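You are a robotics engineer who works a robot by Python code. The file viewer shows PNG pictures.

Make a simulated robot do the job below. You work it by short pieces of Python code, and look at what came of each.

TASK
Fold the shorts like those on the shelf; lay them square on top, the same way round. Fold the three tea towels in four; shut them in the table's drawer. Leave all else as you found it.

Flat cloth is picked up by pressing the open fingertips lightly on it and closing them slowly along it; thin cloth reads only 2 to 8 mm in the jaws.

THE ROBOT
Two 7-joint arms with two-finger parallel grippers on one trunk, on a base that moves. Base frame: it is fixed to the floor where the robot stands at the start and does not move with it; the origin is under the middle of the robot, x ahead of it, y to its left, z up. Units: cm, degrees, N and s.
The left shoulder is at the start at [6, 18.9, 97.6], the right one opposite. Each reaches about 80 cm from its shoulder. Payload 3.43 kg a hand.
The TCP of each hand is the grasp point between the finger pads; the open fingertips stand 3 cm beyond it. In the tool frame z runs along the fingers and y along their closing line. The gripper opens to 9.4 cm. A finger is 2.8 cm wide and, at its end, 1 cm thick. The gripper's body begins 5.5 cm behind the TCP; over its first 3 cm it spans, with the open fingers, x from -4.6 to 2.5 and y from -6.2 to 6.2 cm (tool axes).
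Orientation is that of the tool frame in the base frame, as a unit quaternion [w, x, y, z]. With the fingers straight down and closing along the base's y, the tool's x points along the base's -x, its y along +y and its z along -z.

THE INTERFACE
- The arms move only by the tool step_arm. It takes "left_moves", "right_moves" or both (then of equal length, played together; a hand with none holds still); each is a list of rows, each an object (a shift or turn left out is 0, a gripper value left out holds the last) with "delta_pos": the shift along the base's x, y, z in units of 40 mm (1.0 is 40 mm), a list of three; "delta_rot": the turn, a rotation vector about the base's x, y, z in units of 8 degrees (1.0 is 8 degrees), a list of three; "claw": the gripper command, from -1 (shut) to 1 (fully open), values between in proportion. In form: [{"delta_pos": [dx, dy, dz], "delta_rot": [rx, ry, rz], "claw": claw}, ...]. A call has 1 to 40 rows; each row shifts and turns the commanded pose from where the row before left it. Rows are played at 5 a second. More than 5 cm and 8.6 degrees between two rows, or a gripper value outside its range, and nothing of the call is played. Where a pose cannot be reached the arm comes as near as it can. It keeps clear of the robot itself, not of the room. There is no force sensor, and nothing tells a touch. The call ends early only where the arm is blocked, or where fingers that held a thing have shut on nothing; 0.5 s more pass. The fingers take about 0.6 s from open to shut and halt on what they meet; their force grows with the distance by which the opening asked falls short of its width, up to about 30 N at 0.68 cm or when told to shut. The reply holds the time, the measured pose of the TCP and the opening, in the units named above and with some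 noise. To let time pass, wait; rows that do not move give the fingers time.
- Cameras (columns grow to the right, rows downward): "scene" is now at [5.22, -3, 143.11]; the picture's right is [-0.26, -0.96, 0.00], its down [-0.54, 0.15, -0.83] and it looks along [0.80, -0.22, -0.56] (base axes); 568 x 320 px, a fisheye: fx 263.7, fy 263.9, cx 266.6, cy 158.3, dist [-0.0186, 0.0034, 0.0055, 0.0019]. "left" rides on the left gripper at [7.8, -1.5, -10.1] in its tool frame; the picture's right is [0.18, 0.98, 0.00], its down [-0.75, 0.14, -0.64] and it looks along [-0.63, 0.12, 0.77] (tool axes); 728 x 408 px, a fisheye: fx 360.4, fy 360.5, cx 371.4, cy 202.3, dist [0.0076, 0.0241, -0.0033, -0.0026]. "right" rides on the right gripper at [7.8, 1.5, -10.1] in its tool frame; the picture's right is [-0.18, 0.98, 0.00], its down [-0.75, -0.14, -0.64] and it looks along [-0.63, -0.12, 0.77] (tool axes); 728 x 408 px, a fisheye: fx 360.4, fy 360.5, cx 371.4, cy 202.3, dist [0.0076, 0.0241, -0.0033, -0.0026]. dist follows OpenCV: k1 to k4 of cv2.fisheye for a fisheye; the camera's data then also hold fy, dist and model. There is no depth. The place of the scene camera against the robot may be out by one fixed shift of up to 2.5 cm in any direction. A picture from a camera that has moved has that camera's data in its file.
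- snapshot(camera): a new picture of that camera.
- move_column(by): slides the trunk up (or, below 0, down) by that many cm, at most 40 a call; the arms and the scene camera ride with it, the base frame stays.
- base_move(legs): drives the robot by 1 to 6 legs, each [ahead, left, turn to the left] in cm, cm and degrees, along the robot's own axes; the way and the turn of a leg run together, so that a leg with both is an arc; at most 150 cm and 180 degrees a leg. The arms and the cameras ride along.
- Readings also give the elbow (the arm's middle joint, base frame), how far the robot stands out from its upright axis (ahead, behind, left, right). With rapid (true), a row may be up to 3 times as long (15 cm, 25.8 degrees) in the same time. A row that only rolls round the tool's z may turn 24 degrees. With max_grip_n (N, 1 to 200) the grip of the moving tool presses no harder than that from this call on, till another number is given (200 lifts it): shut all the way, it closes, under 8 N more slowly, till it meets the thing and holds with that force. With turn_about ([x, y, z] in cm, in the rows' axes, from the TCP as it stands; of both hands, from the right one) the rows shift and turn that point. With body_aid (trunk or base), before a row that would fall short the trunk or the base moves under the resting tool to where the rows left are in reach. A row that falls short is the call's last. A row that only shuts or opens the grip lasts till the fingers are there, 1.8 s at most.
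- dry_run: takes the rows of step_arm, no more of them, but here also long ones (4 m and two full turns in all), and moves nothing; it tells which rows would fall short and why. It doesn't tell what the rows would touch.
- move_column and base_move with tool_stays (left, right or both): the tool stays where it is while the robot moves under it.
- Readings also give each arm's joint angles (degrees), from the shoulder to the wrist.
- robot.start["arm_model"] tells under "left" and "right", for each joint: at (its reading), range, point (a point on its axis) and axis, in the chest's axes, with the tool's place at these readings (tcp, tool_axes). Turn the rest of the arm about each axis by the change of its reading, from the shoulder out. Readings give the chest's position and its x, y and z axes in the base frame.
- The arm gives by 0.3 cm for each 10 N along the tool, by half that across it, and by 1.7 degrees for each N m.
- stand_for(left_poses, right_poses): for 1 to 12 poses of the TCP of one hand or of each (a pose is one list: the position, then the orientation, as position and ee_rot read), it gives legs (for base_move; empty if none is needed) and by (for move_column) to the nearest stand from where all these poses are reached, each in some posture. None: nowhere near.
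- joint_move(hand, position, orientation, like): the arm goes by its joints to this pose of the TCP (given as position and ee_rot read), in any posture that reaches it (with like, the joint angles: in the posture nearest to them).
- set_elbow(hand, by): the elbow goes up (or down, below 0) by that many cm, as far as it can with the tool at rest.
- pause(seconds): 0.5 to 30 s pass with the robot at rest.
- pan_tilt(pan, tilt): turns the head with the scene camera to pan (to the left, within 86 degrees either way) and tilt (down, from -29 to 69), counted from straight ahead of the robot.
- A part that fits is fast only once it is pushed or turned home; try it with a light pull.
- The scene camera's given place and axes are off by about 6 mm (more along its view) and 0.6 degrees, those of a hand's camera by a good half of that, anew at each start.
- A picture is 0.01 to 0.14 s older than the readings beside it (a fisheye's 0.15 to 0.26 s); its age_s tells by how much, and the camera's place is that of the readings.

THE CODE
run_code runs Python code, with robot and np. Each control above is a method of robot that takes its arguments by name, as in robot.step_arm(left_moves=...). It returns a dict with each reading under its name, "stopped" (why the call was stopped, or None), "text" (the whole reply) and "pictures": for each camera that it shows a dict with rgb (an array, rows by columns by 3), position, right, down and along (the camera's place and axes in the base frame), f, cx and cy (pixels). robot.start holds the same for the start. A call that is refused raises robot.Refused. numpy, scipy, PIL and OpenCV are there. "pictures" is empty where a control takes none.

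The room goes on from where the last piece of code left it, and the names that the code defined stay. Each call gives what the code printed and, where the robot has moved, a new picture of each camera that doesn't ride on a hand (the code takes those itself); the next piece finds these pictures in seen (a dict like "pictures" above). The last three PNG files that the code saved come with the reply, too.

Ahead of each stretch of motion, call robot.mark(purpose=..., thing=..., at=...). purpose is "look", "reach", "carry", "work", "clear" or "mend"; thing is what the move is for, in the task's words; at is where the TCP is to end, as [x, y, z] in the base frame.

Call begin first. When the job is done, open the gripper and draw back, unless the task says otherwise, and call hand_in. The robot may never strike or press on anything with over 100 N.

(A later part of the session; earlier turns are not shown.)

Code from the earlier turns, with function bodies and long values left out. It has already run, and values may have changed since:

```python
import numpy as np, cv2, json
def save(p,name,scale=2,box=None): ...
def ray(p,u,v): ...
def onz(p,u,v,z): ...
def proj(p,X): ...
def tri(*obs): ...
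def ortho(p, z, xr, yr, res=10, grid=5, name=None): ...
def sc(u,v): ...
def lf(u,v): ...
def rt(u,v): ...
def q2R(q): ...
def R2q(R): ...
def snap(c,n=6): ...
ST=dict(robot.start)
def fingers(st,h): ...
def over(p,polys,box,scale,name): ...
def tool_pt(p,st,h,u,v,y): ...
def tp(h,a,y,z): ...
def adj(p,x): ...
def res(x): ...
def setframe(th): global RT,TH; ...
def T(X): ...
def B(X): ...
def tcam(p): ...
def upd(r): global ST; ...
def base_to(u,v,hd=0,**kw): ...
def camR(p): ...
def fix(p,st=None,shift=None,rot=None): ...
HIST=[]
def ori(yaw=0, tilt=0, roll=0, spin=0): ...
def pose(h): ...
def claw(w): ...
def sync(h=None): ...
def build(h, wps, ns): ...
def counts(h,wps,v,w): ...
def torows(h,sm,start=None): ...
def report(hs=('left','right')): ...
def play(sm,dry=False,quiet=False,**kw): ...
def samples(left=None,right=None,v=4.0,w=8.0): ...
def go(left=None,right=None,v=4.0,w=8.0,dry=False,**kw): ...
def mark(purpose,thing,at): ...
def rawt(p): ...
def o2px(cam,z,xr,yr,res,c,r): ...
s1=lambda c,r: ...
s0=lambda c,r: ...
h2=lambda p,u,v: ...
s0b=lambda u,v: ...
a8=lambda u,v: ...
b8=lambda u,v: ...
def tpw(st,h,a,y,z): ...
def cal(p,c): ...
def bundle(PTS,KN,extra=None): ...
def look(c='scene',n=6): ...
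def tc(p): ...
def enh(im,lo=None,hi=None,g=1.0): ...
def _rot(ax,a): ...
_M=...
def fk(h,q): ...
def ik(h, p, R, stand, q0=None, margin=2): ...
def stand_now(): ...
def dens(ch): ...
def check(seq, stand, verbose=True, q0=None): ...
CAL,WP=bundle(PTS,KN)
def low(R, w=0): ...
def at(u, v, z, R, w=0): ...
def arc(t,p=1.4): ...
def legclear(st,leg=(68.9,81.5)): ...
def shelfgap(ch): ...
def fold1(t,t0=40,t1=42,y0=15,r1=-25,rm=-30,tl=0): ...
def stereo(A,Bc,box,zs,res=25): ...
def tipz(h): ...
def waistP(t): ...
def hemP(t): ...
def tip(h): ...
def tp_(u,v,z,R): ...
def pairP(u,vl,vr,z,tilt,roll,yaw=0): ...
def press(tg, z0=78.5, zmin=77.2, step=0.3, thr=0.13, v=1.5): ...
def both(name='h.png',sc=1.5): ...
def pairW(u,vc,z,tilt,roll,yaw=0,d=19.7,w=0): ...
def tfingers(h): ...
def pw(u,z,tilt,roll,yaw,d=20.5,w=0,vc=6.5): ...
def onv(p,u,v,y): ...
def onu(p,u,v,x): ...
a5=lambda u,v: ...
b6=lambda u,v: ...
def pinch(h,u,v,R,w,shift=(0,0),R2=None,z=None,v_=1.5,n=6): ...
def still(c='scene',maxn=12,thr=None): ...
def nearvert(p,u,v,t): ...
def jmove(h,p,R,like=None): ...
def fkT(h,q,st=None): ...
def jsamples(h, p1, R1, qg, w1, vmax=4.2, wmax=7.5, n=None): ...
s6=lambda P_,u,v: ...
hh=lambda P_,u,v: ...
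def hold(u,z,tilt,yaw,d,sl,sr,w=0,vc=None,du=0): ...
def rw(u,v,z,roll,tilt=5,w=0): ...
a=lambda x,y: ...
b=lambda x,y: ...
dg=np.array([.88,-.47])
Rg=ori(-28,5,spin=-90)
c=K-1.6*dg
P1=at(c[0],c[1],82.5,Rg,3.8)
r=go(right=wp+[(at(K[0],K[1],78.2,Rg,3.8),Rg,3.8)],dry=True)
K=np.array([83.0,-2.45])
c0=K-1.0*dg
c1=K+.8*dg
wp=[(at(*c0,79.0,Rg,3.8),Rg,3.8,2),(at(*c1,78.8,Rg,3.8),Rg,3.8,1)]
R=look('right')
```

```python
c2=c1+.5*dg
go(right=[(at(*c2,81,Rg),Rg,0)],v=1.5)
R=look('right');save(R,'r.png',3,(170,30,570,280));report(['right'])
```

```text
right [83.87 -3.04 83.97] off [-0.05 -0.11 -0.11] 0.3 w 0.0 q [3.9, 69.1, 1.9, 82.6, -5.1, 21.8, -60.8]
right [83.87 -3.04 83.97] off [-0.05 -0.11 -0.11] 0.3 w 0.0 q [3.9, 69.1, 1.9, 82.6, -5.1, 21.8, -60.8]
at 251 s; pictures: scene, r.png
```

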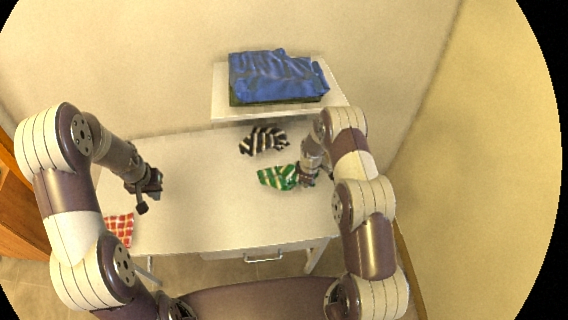

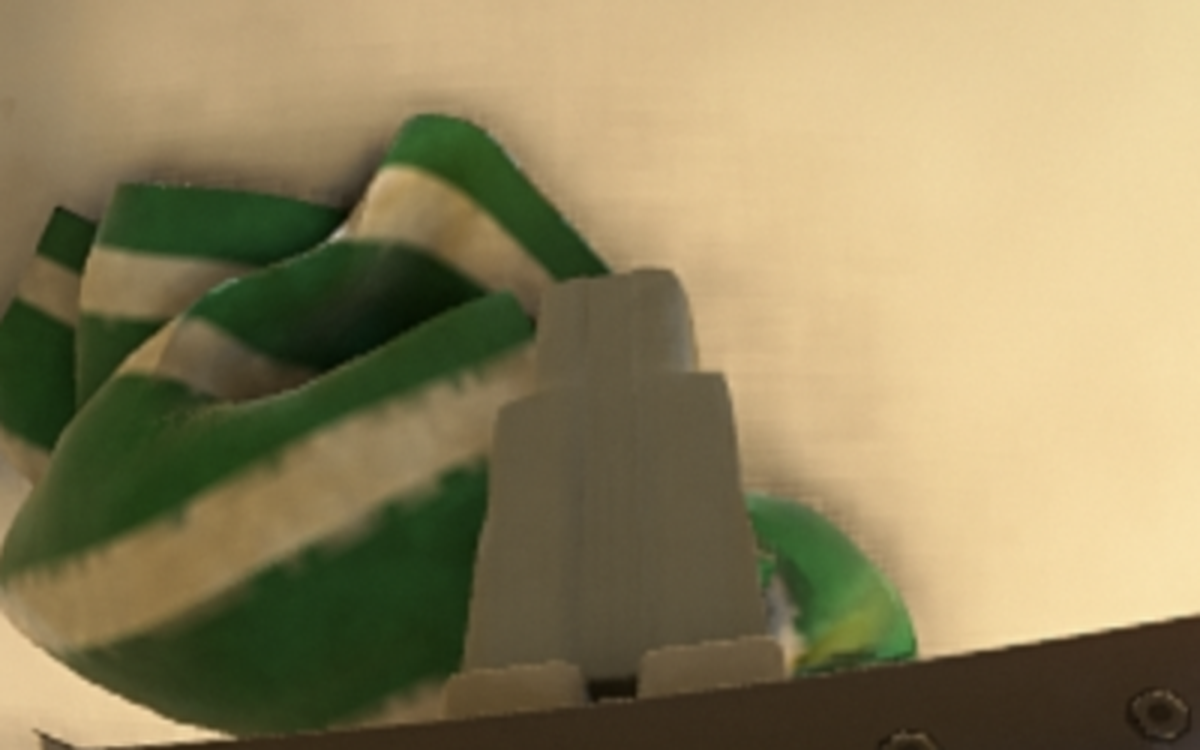

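```python
mark('mend','green tea towel corner',(84,-3,81))
Rg=ori(-28,1,spin=-90)
c0=K-.3*dg
wp=[(at(*c0,80.6,Rg,5.5),Rg,5.5,None,3)]
go(right=wp)
R=look('right');save(R,'r.png',3,(170,30,570,280));ortho(R,78.2,(76,94),(-12,6),50,1,'o.png')
```

```text
right [82.7  -2.35 83.6 ] off [ 0.01 -0.07 -0.06] 0.3 w 5.46 q [3.8, 69.8, 1.7, 82.0, -1.0, 25.4, -64.4]
at 252 s; pictures: scene, r.png, o.png
```

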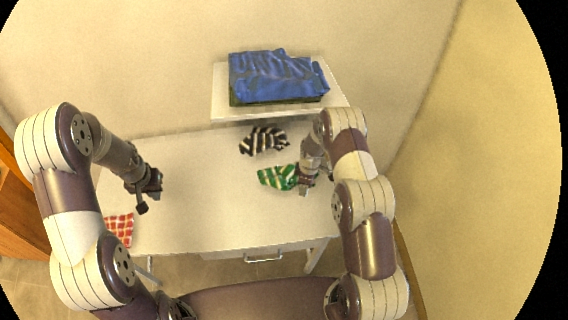

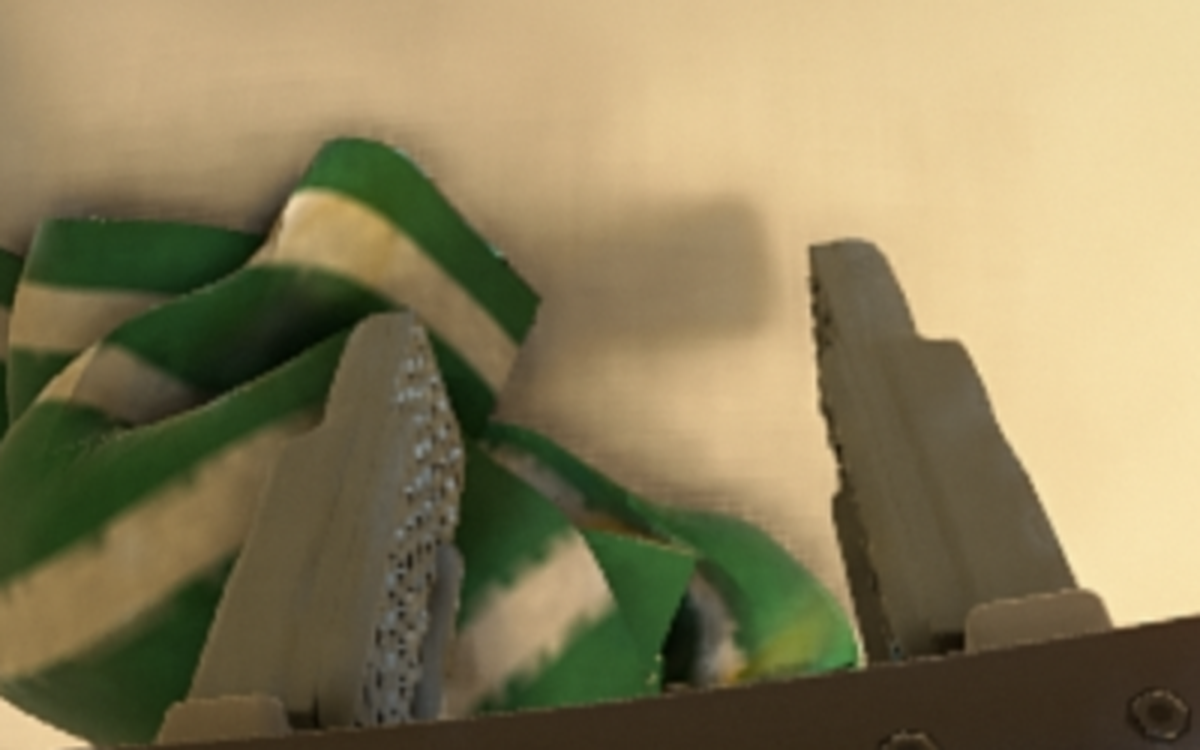

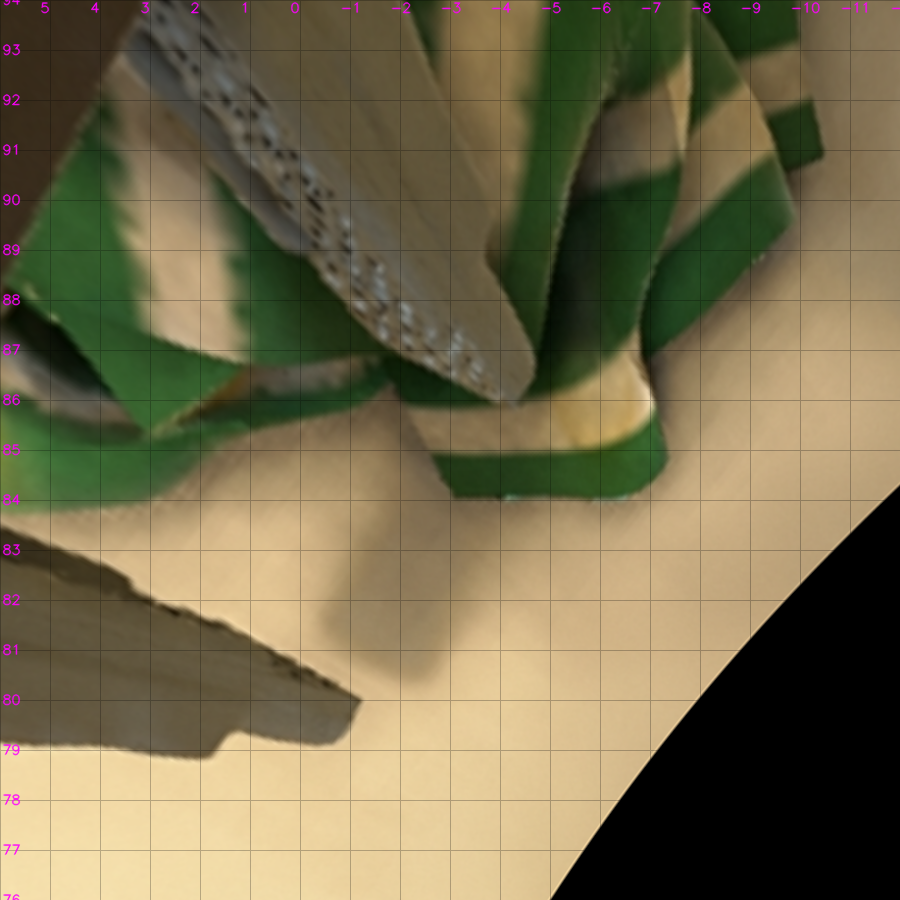

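```python
rs=[h for h in HIST if h['cam']=='right'][-2:]
Ra,Rb=[tcam(cal(h,CAL)) for h in rs]
c3=lambda P_,x,y:(P_,170+x/3-.33,30+y/3-.33)
for z in (80,80.6,81.2): print(z,onz(*c3(Ra,510,297),z).round(1), (proj(Rb,onz(*c3(Ra,510,297),z))-[170,30])*3)
print(tri(c3(Ra,385,168),c3(Rb,298,190)),tri(c3(Ra,345,238),c3(Rb,255,263)),tri(c3(Ra,118,187),c3(Rb,42,222)))
p=look();save(p,'s.png',14,(255,150,335,200));print(tip('right'))
```

```text
80 [85.3 -4.7 80. ] [400.23932366 326.24510994]
80.6 [85.  -4.9 80.6] [398.21553936 326.63030829]
81.2 [84.7 -5.1 81.2] [396.00358035 327.05192869]
(array([93.97, -5.27, 62.51]), [0.13, 0.13]) (array([92.86, -5.38, 69.31]), [0.1, 0.1]) (array([126.26, -12.99,  30.4 ]), [0.08, 0.08])
[82.75064267 -2.37510067 80.60047989]
at 252 s; pictures: s.png
```

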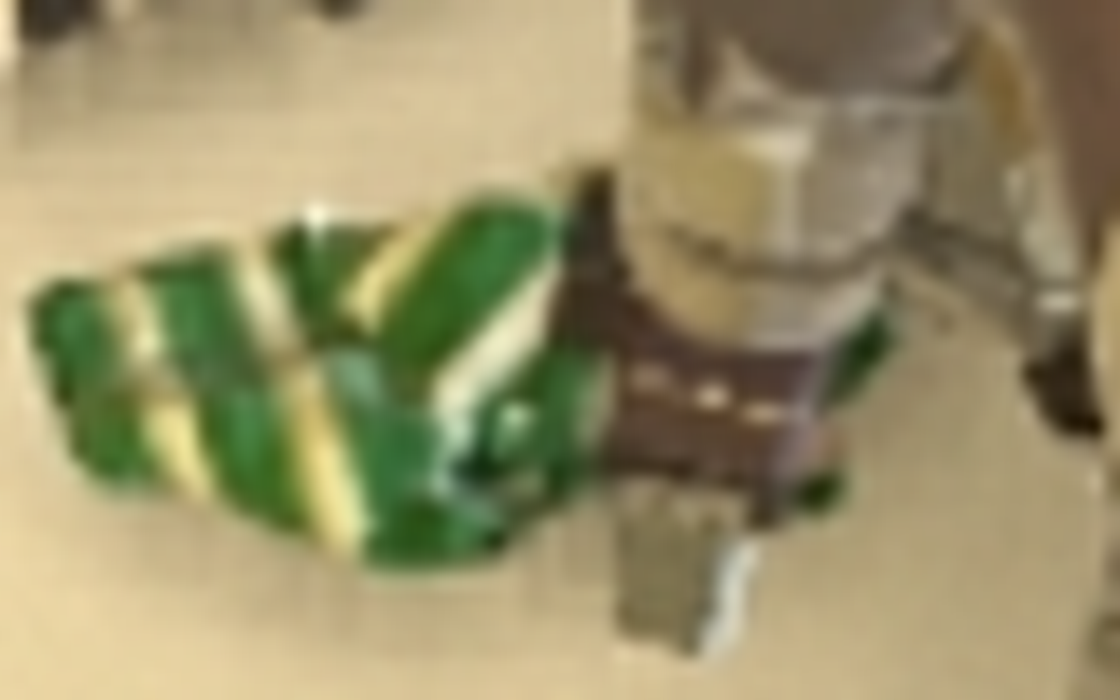

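```python
K=np.array([84.1,-3.1])
w=4.6
ci=lambda d:K+(d-w/2)*dg
go(right=[(at(*ci(2.3),79.4,Rg,w),Rg,w,1),(at(*ci(3.0),78.4,Rg,w),Rg,w,.8)])
z=press({'right':(*ci(3.0),Rg,w)},z0=78.1,zmin=77.6,step=.2)
R=look('right');save(R,'r.png',3,(170,30,570,280))
```

```text
right [84.7  -3.48 81.61] off [ 0.03 -0.08  0.15] 0.3 w 4.55 q [5.0, 76.5, -0.2, 73.5, -0.9, 29.2, -65.8]
right 78.1 78.48 [ 0.02 -0.06  0.4 ] |
at 254 s; pictures: scene, r.png
```

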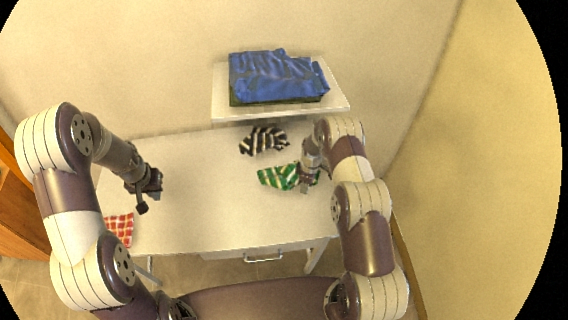

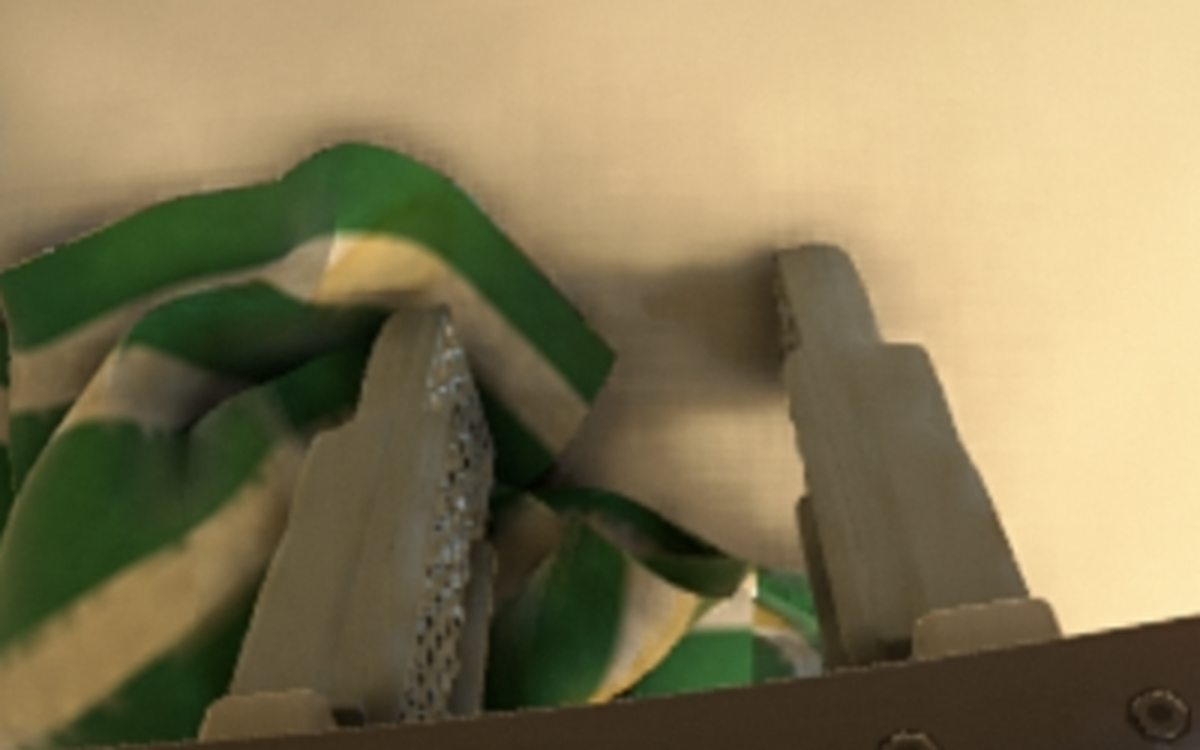

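```python
c1=ci(3.0);Rg2=ori(-28,4,spin=-90);Rg3=ori(-28,7,spin=-90)
c2=c1-.6*dg;c3_=c1-.6*dg
wp=[(at(*c2,78.1,Rg2,3.2),Rg2,3.2,None,4),(at(*c3_,78.1,Rg3,.4),Rg3,.4,None,7),(None,None,0,None,1)]
go(right=wp)
R=look('right');save(R,'r.png',3,(170,30,570,280))
```

```text
right [83.94 -3.12 81.48] off [ 0.08 -0.15  0.26] 0.5 w 0.17 q [3.7, 72.0, 3.6, 80.5, -8.7, 17.3, -57.1]
at 257 s; pictures: scene, r.png
```

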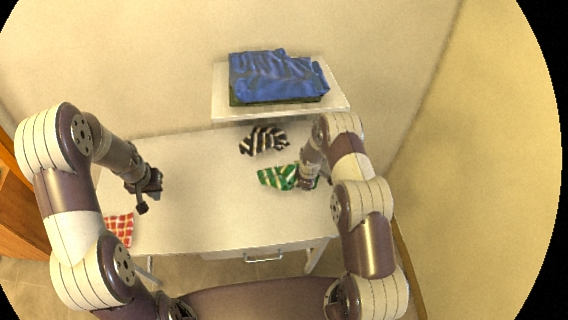

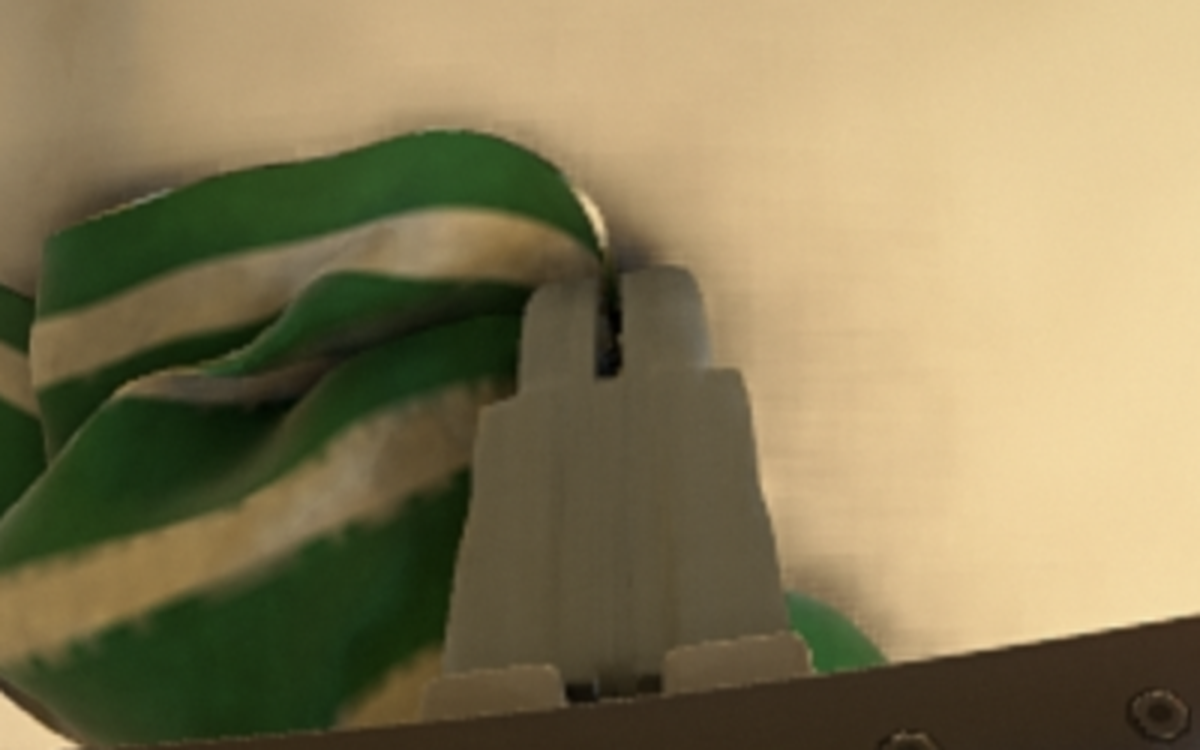

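```python
def rp(u,v,z,yaw,tilt,spin,w=0,roll=0):
    R_=ori(yaw,tilt,roll=roll,spin=spin);return (tp_(u,v,z,R_),R_,w)
for tl in (20,35,50):
    wp=[rp(82,-1,85,-22,8,-90),rp(76,10,104,0,tl*.6,-90),rp(71,19,127,15,tl,-80)]
    print(check({'right':wp},stand_now()))
    r=go(right=wp,dry=True)
```

```text
0 r e0.0 [1, 59, 5, 94, -11, 15, -58] 
1 r e0.0 [-15, 26, 1, 116, -7, 25, -69] 
2 r e1.2 [-30, 6, -12, 111, -6, 53, -62] 
(1.22, 99)
dry 15 right hand would fall short: row 15 (row 15: joint 6 at its end (1 is at the shoulder); short by 2.1 cm and 1.0 degrees; the last pose is in reach with the trunk moved by 5.0 cm; with body_aid the robot looks for a place from which the rows are in reach)
0 r e0.0 [1, 59, 5, 94, -11, 15, -58] 
1 r e0.0 [-16, 20, 7, 121, -28, 13, -47] 
2 r e0.0 [-34, -2, -10, 121, -17, 39, -50] 
(0.02, 99)
dry 15 every row is in reach
0 r e0.0 [1, 59, 5, 94, -11, 15, -58] 
1 r e0.0 [-18, -10, 54, 99, -51, 12, -23] 
2 r e0.0 [-38, -15, 4, 127, -50, 23, -17] 
(0.02, 99)
dry 15 every row is in reach
at 257 s; pictures: scene
```

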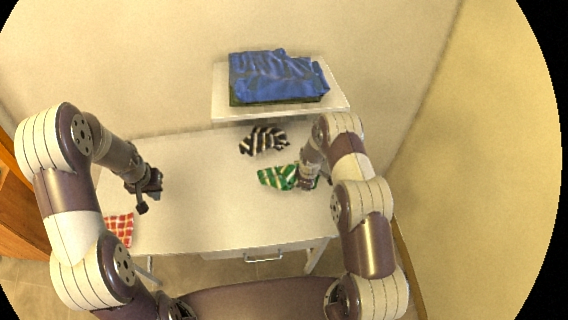

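```python
mark('work','green tea towel, lift by a corner',(70,19,129))
wp=[rp(82,-1,85,-22,8,-90)+(2.5,),rp(77,9,104,0,21,-90),rp(72,18,126,15,35,-80)]
go(right=wp,v=3.2)
p=look(n=2);save(p,'s.png',2);L=look('left',2);save(L,'l.png',1.5);R=look('right',2);save(R,'r.png',1.5)
```

```text
right [ 70.25  17.49 128.46] off [-0.08 -0.06  0.  ] 0.4 w 0.17 q [-30.9, -2.9, -6.3, 120.0, -15.5, 36.5, -53.8]
at 262 s; pictures: scene, s.png, l.png, r.png
```

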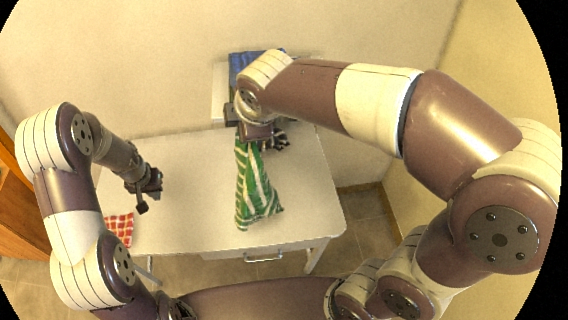

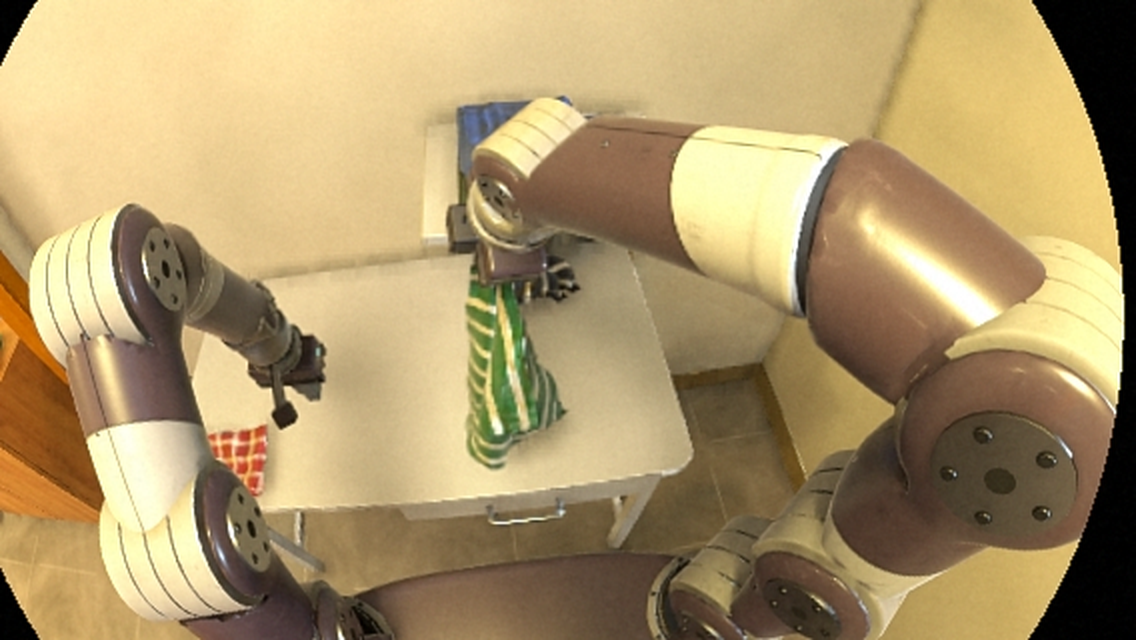

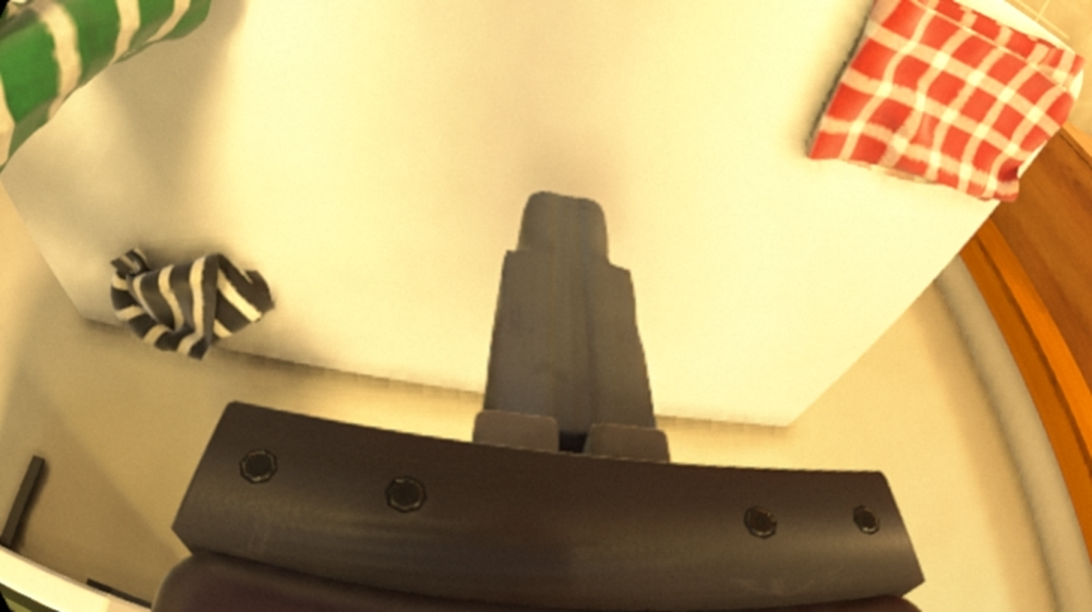

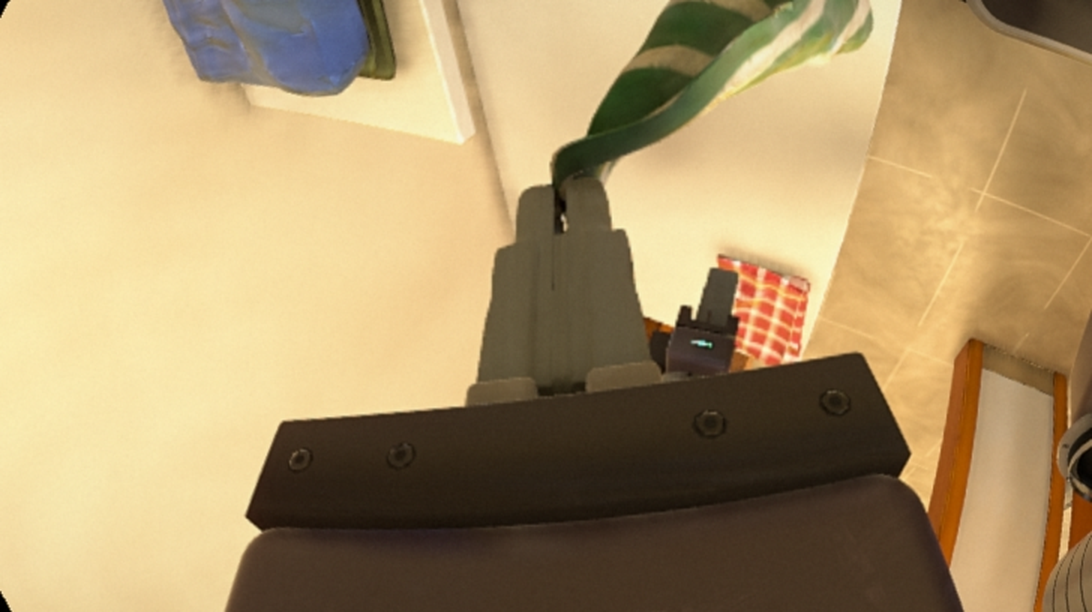

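```python
p=look();save(p,'s.png',10,(215,130,305,245));print(p['position'])
L=look('left');save(L,'l.png',5,(0,0,200,140));R=look('right');save(R,'r.png',4,(340,0,620,150))
```

```text
[ 33.01982664  18.32270818 163.402005  ]
at 265 s; pictures: s.png, l.png, r.png
```

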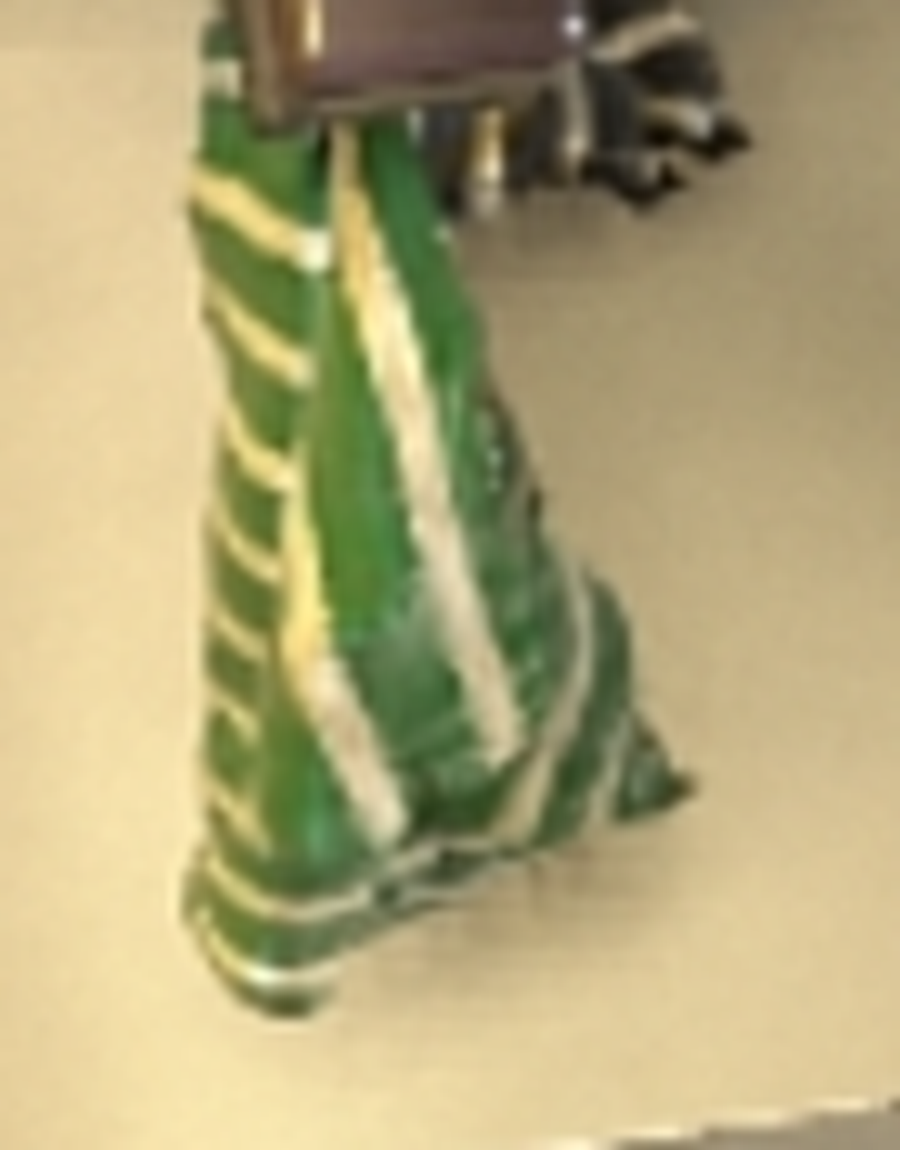

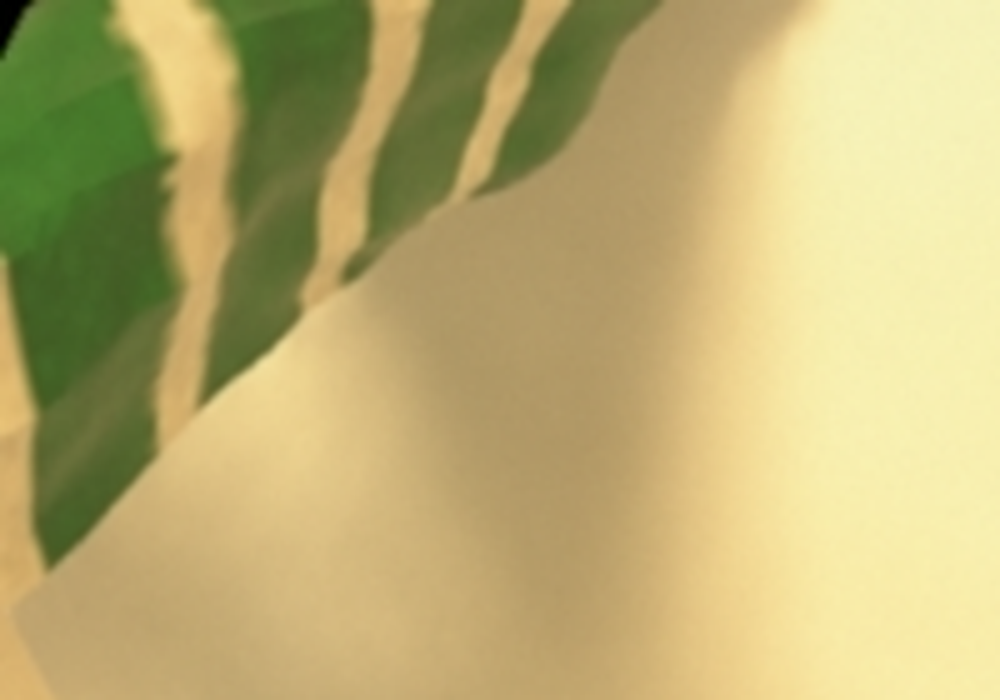

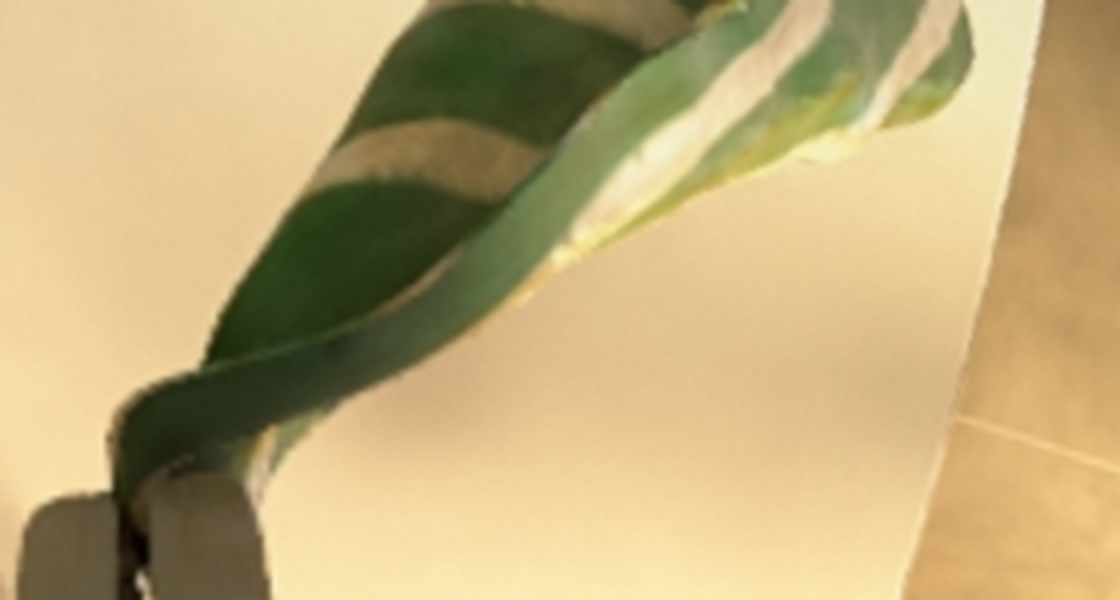

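```python
for yaw,tl in ((-75,65),(-60,65),(-45,65),(-45,50),(-30,65)):
    for sp in (0,):
        w_=rp(66,31,88,yaw,tl,sp,6)
        q,e,ch=ik('left',w_[0],w_[1],stand_now());print(yaw,tl,sp,q.round(),round(e,2),ch[2:5].round().tolist())
        r=go(left=[w_],dry=True)
print(ST['left_joint angles'],_M['left']['rng'])
```

```text
-75 65 0 [  22.   22.   78.   74.   78.   53. -170.] 4.63 [[55.0, 46.0, 128.0], [59.0, 48.0, 120.0], [61.0, 49.0, 102.0]]
dry 12 left hand would fall short: row 11, 12 (row 11: joint 6, 7 at its end (1 is at the shoulder); short by 1.6 cm and 9.0 degrees; another posture of the arm reaches the last pose; with body_aid the robot looks for a place from which the rows are in reach)
-60 65 0 [  23.   10.   93.   71.   90.   53. -170.] 4.24 [[52.0, 45.0, 128.0], [56.0, 47.0, 120.0], [58.0, 48.0, 102.0]]
dry 10 left hand would fall short: row 9, 10 (row 9: joint 3, 6 at its end (1 is at the shoulder); short by 1.1 cm and 5.0 degrees; another posture of the arm reaches the last pose; with body_aid the robot looks for a place from which the rows are in reach)
-45 65 0 [  22.    7.   93.   78.  104.   53. -170.] 5.16 [[52.0, 45.0, 129.0], [55.0, 46.0, 121.0], [56.0, 47.0, 102.0]]
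dry 9 left hand would fall short: row 8, 9 (row 8: joint 3, 7 at its end (1 is at the shoulder); short by 2.5 cm and 8.0 degrees; another posture of the arm reaches the last pose; with body_aid the robot looks for a place from which the rows are in reach)
-45 50 0 [  17.    1.   93.   83.  109.   47. -170.] 2.18 [[51.0, 43.0, 131.0], [55.0, 44.0, 123.0], [56.0, 45.0, 104.0]]
dry 8 left hand would fall short: row 8 (row 8: joint 3, 7 at its end (1 is at the shoulder); short by 2.4 cm and 7.0 degrees; another posture of the arm reaches the last pose; with body_aid the robot looks for a place from which the rows are in reach)
-30 65 0 [  16.    2.   93.   87.  124.   53. -170.] 6.7 [[51.0, 43.0, 131.0], [54.0, 44.0, 122.0], [54.0, 44.0, 104.0]]
dry 8 left hand would fall short: row 6, 7, 8 (row 6: joint 3, 7 at its end (1 is at the shoulder); short by 1.5 cm and 4.0 degrees; the last pose is in reach with the trunk moved by 5.0 cm; with body_aid the robot looks for a place from which the rows are in reach)
[11.9, 19.5, 18.2, 112.9, 6.1, 19.8, -17.7] [[-129.  129.]
 [ -18.  155.]
 [ -26.   95.]
 [   2.  147.]
 [-164.  164.]
 [-115.   55.]
 [-172.  172.]]
at 265 s; pictures: scene
```

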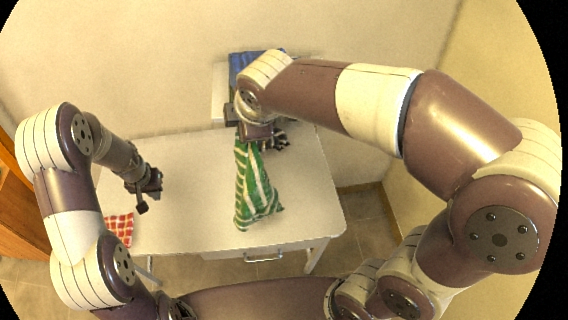

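```python
for yaw,tl in ((-75,65),(-60,65),(-45,65),(-45,50),(-60,50)):
    w_=rp(66,31,88,yaw,tl,0,6)
    q,e,ch=ik('left',w_[0],w_[1],stand_now(),[20,20,30,110,-60,-50,0]);print(yaw,tl,q.round(),round(e,2),ch[2:5].round().tolist())
w_=rp(66,32,88,-60,62,0,6)
sm=jsamples('left',w_[0],w_[1],[20,20,30,110,-60,-50,0],6)
for s in sm[::2]:print((s[0]+s[1].apply([0,0,3])).round(1))
r=play({'left':sm},dry=True)
```

```text
-75 65 [ 28.  53.  39.  96. -99. -63.  -9.] 0.01 [[61.0, 52.0, 125.0], [63.0, 53.0, 116.0], [60.0, 52.0, 98.0]]
-60 65 [ 29.  49.  48. 101. -81. -66. -20.] 0.0 [[60.0, 52.0, 125.0], [60.0, 52.0, 115.0], [55.0, 49.0, 98.0]]
-45 65 [ 27.  47.  57. 104. -63. -76. -27.] 0.0 [[59.0, 50.0, 124.0], [58.0, 50.0, 114.0], [51.0, 46.0, 98.0]]
-45 50 [ 17.  35.  54. 113. -50. -63. -22.] 0.0 [[60.0, 46.0, 129.0], [60.0, 46.0, 120.0], [53.0, 44.0, 103.0]]
-60 50 [ 21.  38.  47. 109. -70. -54. -18.] 0.01 [[60.0, 48.0, 130.0], [61.0, 48.0, 121.0], [57.0, 47.0, 103.0]]
left q [ 30.  47.  47. 103. -82. -63. -19.] rows 13
[74.  48.  97.9]
[75.2 50.2 93.8]
[75.7 49.3 90.1]
[74.8 46.  87.4]
[72.7 41.3 86. ]
[69.6 36.4 86.2]
[66. 32. 88.]
dry 13 every row is in reach
at 265 s; pictures: scene
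```

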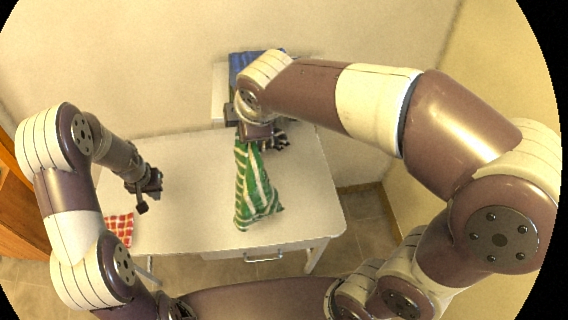

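```python
mark('reach','green tea towel, second corner',(65,34,89))
play({'left':sm})
L=look('left',3);save(L,'l.png',2);p=look();save(p,'s.png',10,(200,150,305,250))
```

```text
left [64.58 34.18 89.45] off [-0.1  -0.12  0.04] 0.3 w 5.98 q [30.0, 58.9, 27.7, 115.8, -78.7, -64.4, -25.2]
at 269 s; pictures: scene, l.png, s.png
```

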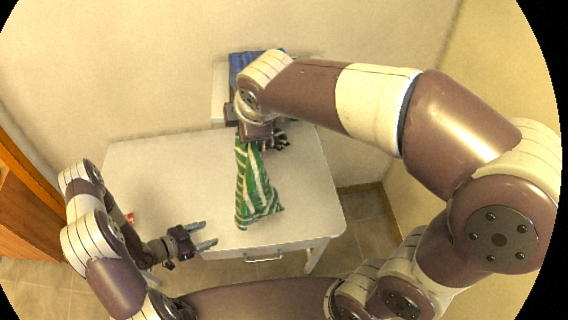

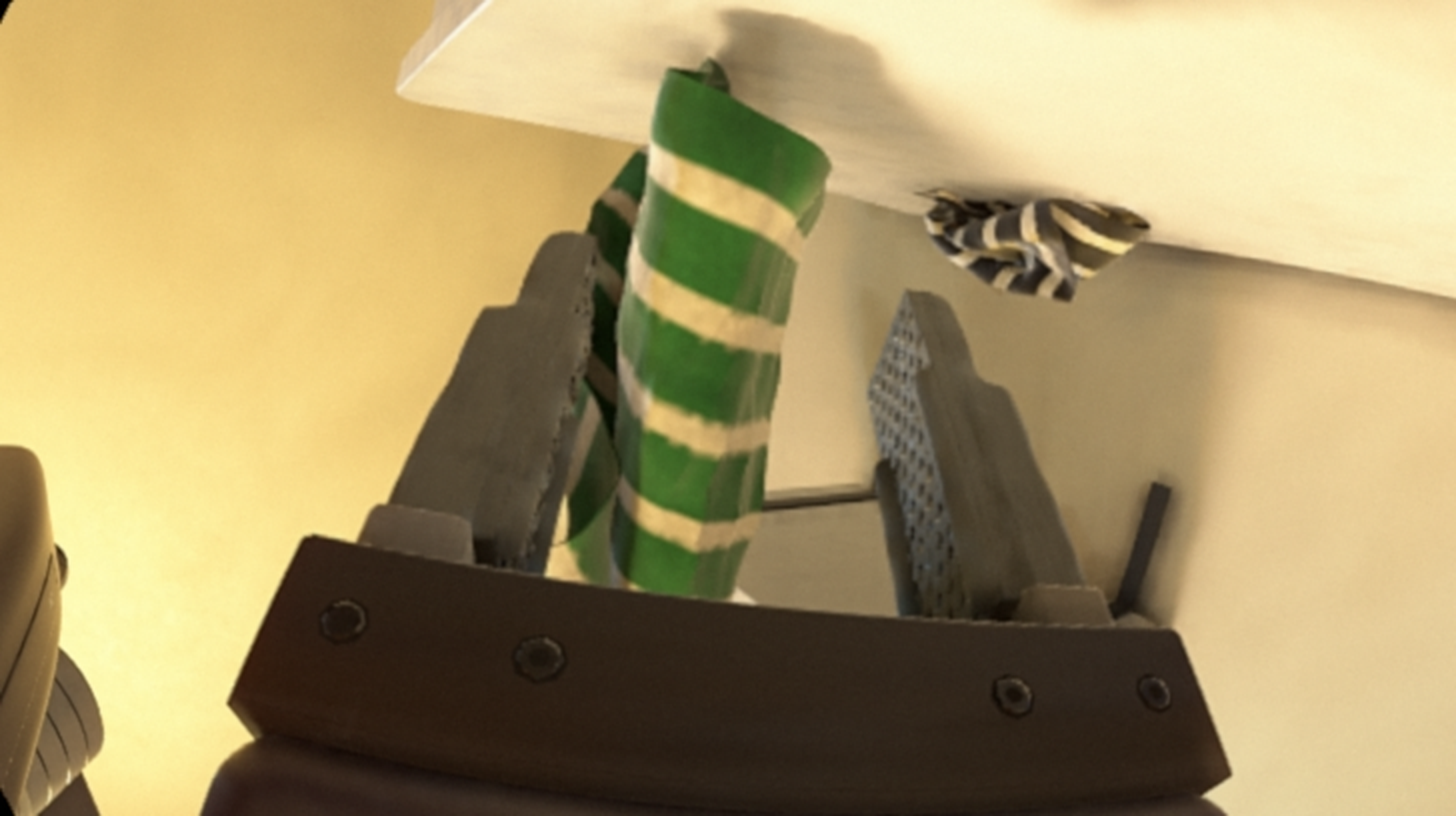

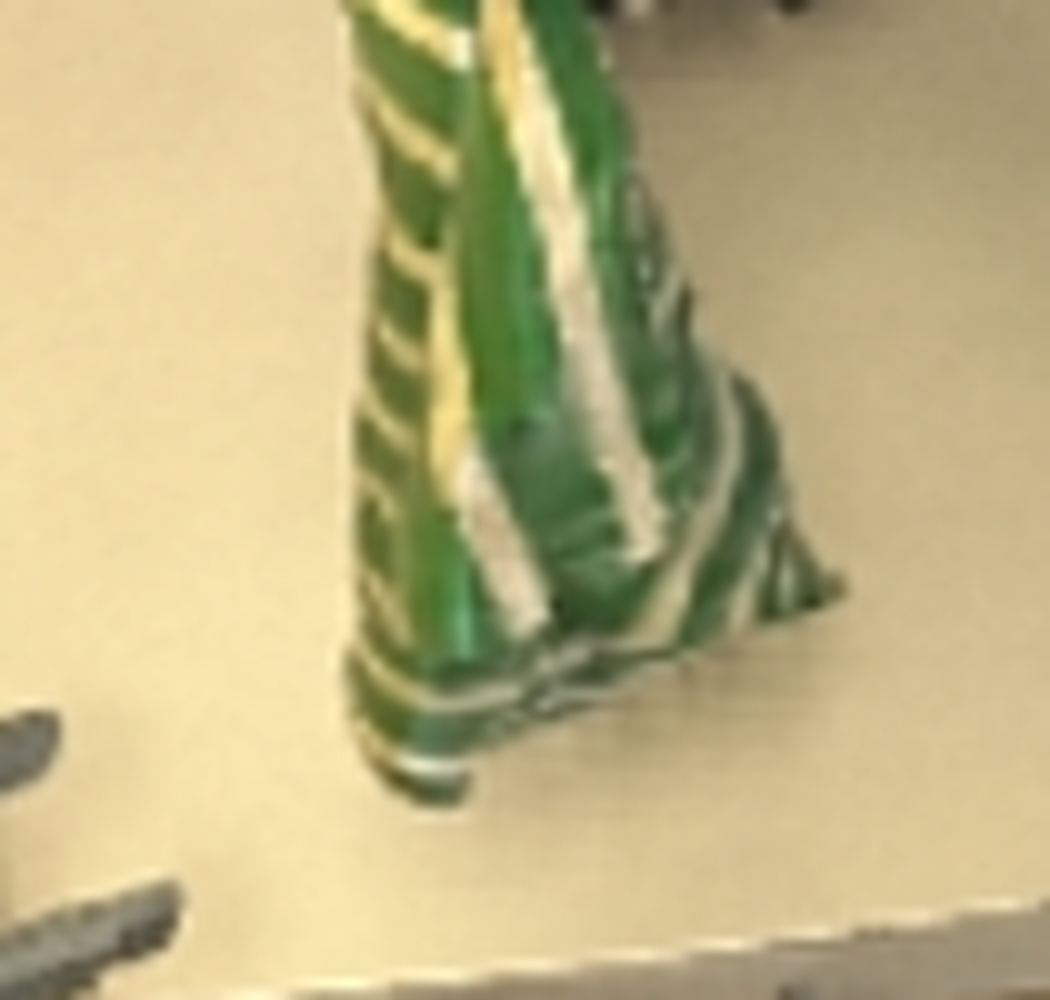

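```python
mark('work','green tea towel, turn its corner to the left hand',(70,17,131))
for e_ in ([rp(71,17,129,30,36,-170)],[rp(71,17,129,40,38,-170)],[rp(71,17,129,45,40,-180)]):
    print(check({'right':[rp(71.5,17.5,128,22,36,-125)]+e_},stand_now()))
    r=go(right=e_,dry=True)
```

```text
0 r e0.0 [-27, -5, -8, 120, -5, 37, -117] 
1 r e1.4 [-26, -4, -12, 122, -2, 39, -170] 
(1.41, 99)
dry 13 right hand would fall short: row 13 (row 13: joint 7 at its end (1 is at the shoulder); short by 0.3 cm and 7.0 degrees; the last pose is in reach with the trunk moved by 10.0 cm; with body_aid the robot looks for a place from which the rows are in reach)
0 r e0.0 [-27, -5, -8, 120, -5, 37, -117] 
1 r e4.2 [-29, -5, -12, 125, -6, 35, -170] 
(4.22, 99)
dry 14 right hand would fall short: row 12, 13, 14 (row 12: joint 2, 7 at its end (1 is at the shoulder); short by 0.2 cm and 7.0 degrees; another posture of the arm reaches the last pose; with body_aid the robot looks for a place from which the rows are in reach)
0 r e0.0 [-27, -5, -8, 120, -5, 37, -117] 
1 r e6.5 [-32, -11, -5, 127, -17, 26, -170] 
(6.5, 99)
dry 16 right hand would fall short: row 11, 12, 13, 14, 15, 16 (row 11: joint 3, 7 at its end (1 is at the shoulder); short by 0.2 cm and 4.0 degrees; another posture of the arm reaches the last pose; with body_aid the robot looks for a place from which the rows are in reach)
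at 269 s; pictures: scene
```

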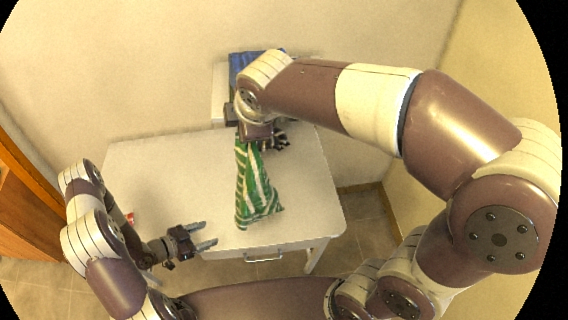

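```python
wp=[rp(71,17,129,22,42,-172)]
r=go(right=wp,dry=True)
if 'short' not in r['text']:go(right=wp,w=6)
L=look('left',1);save(L,'l.png',2);p=look(n=2);save(p,'s.png',8,(200,120,305,250))
```

```text
dry 13 every row is in reach
right [ 69.11  16.28 131.22] off [-0.03  0.03 -0.01] 0.1 w 0.17 q [-27.1, -10.2, -6.6, 124.7, -7.3, 30.3, -161.7]
at 273 s; pictures: scene, l.png, s.png
```

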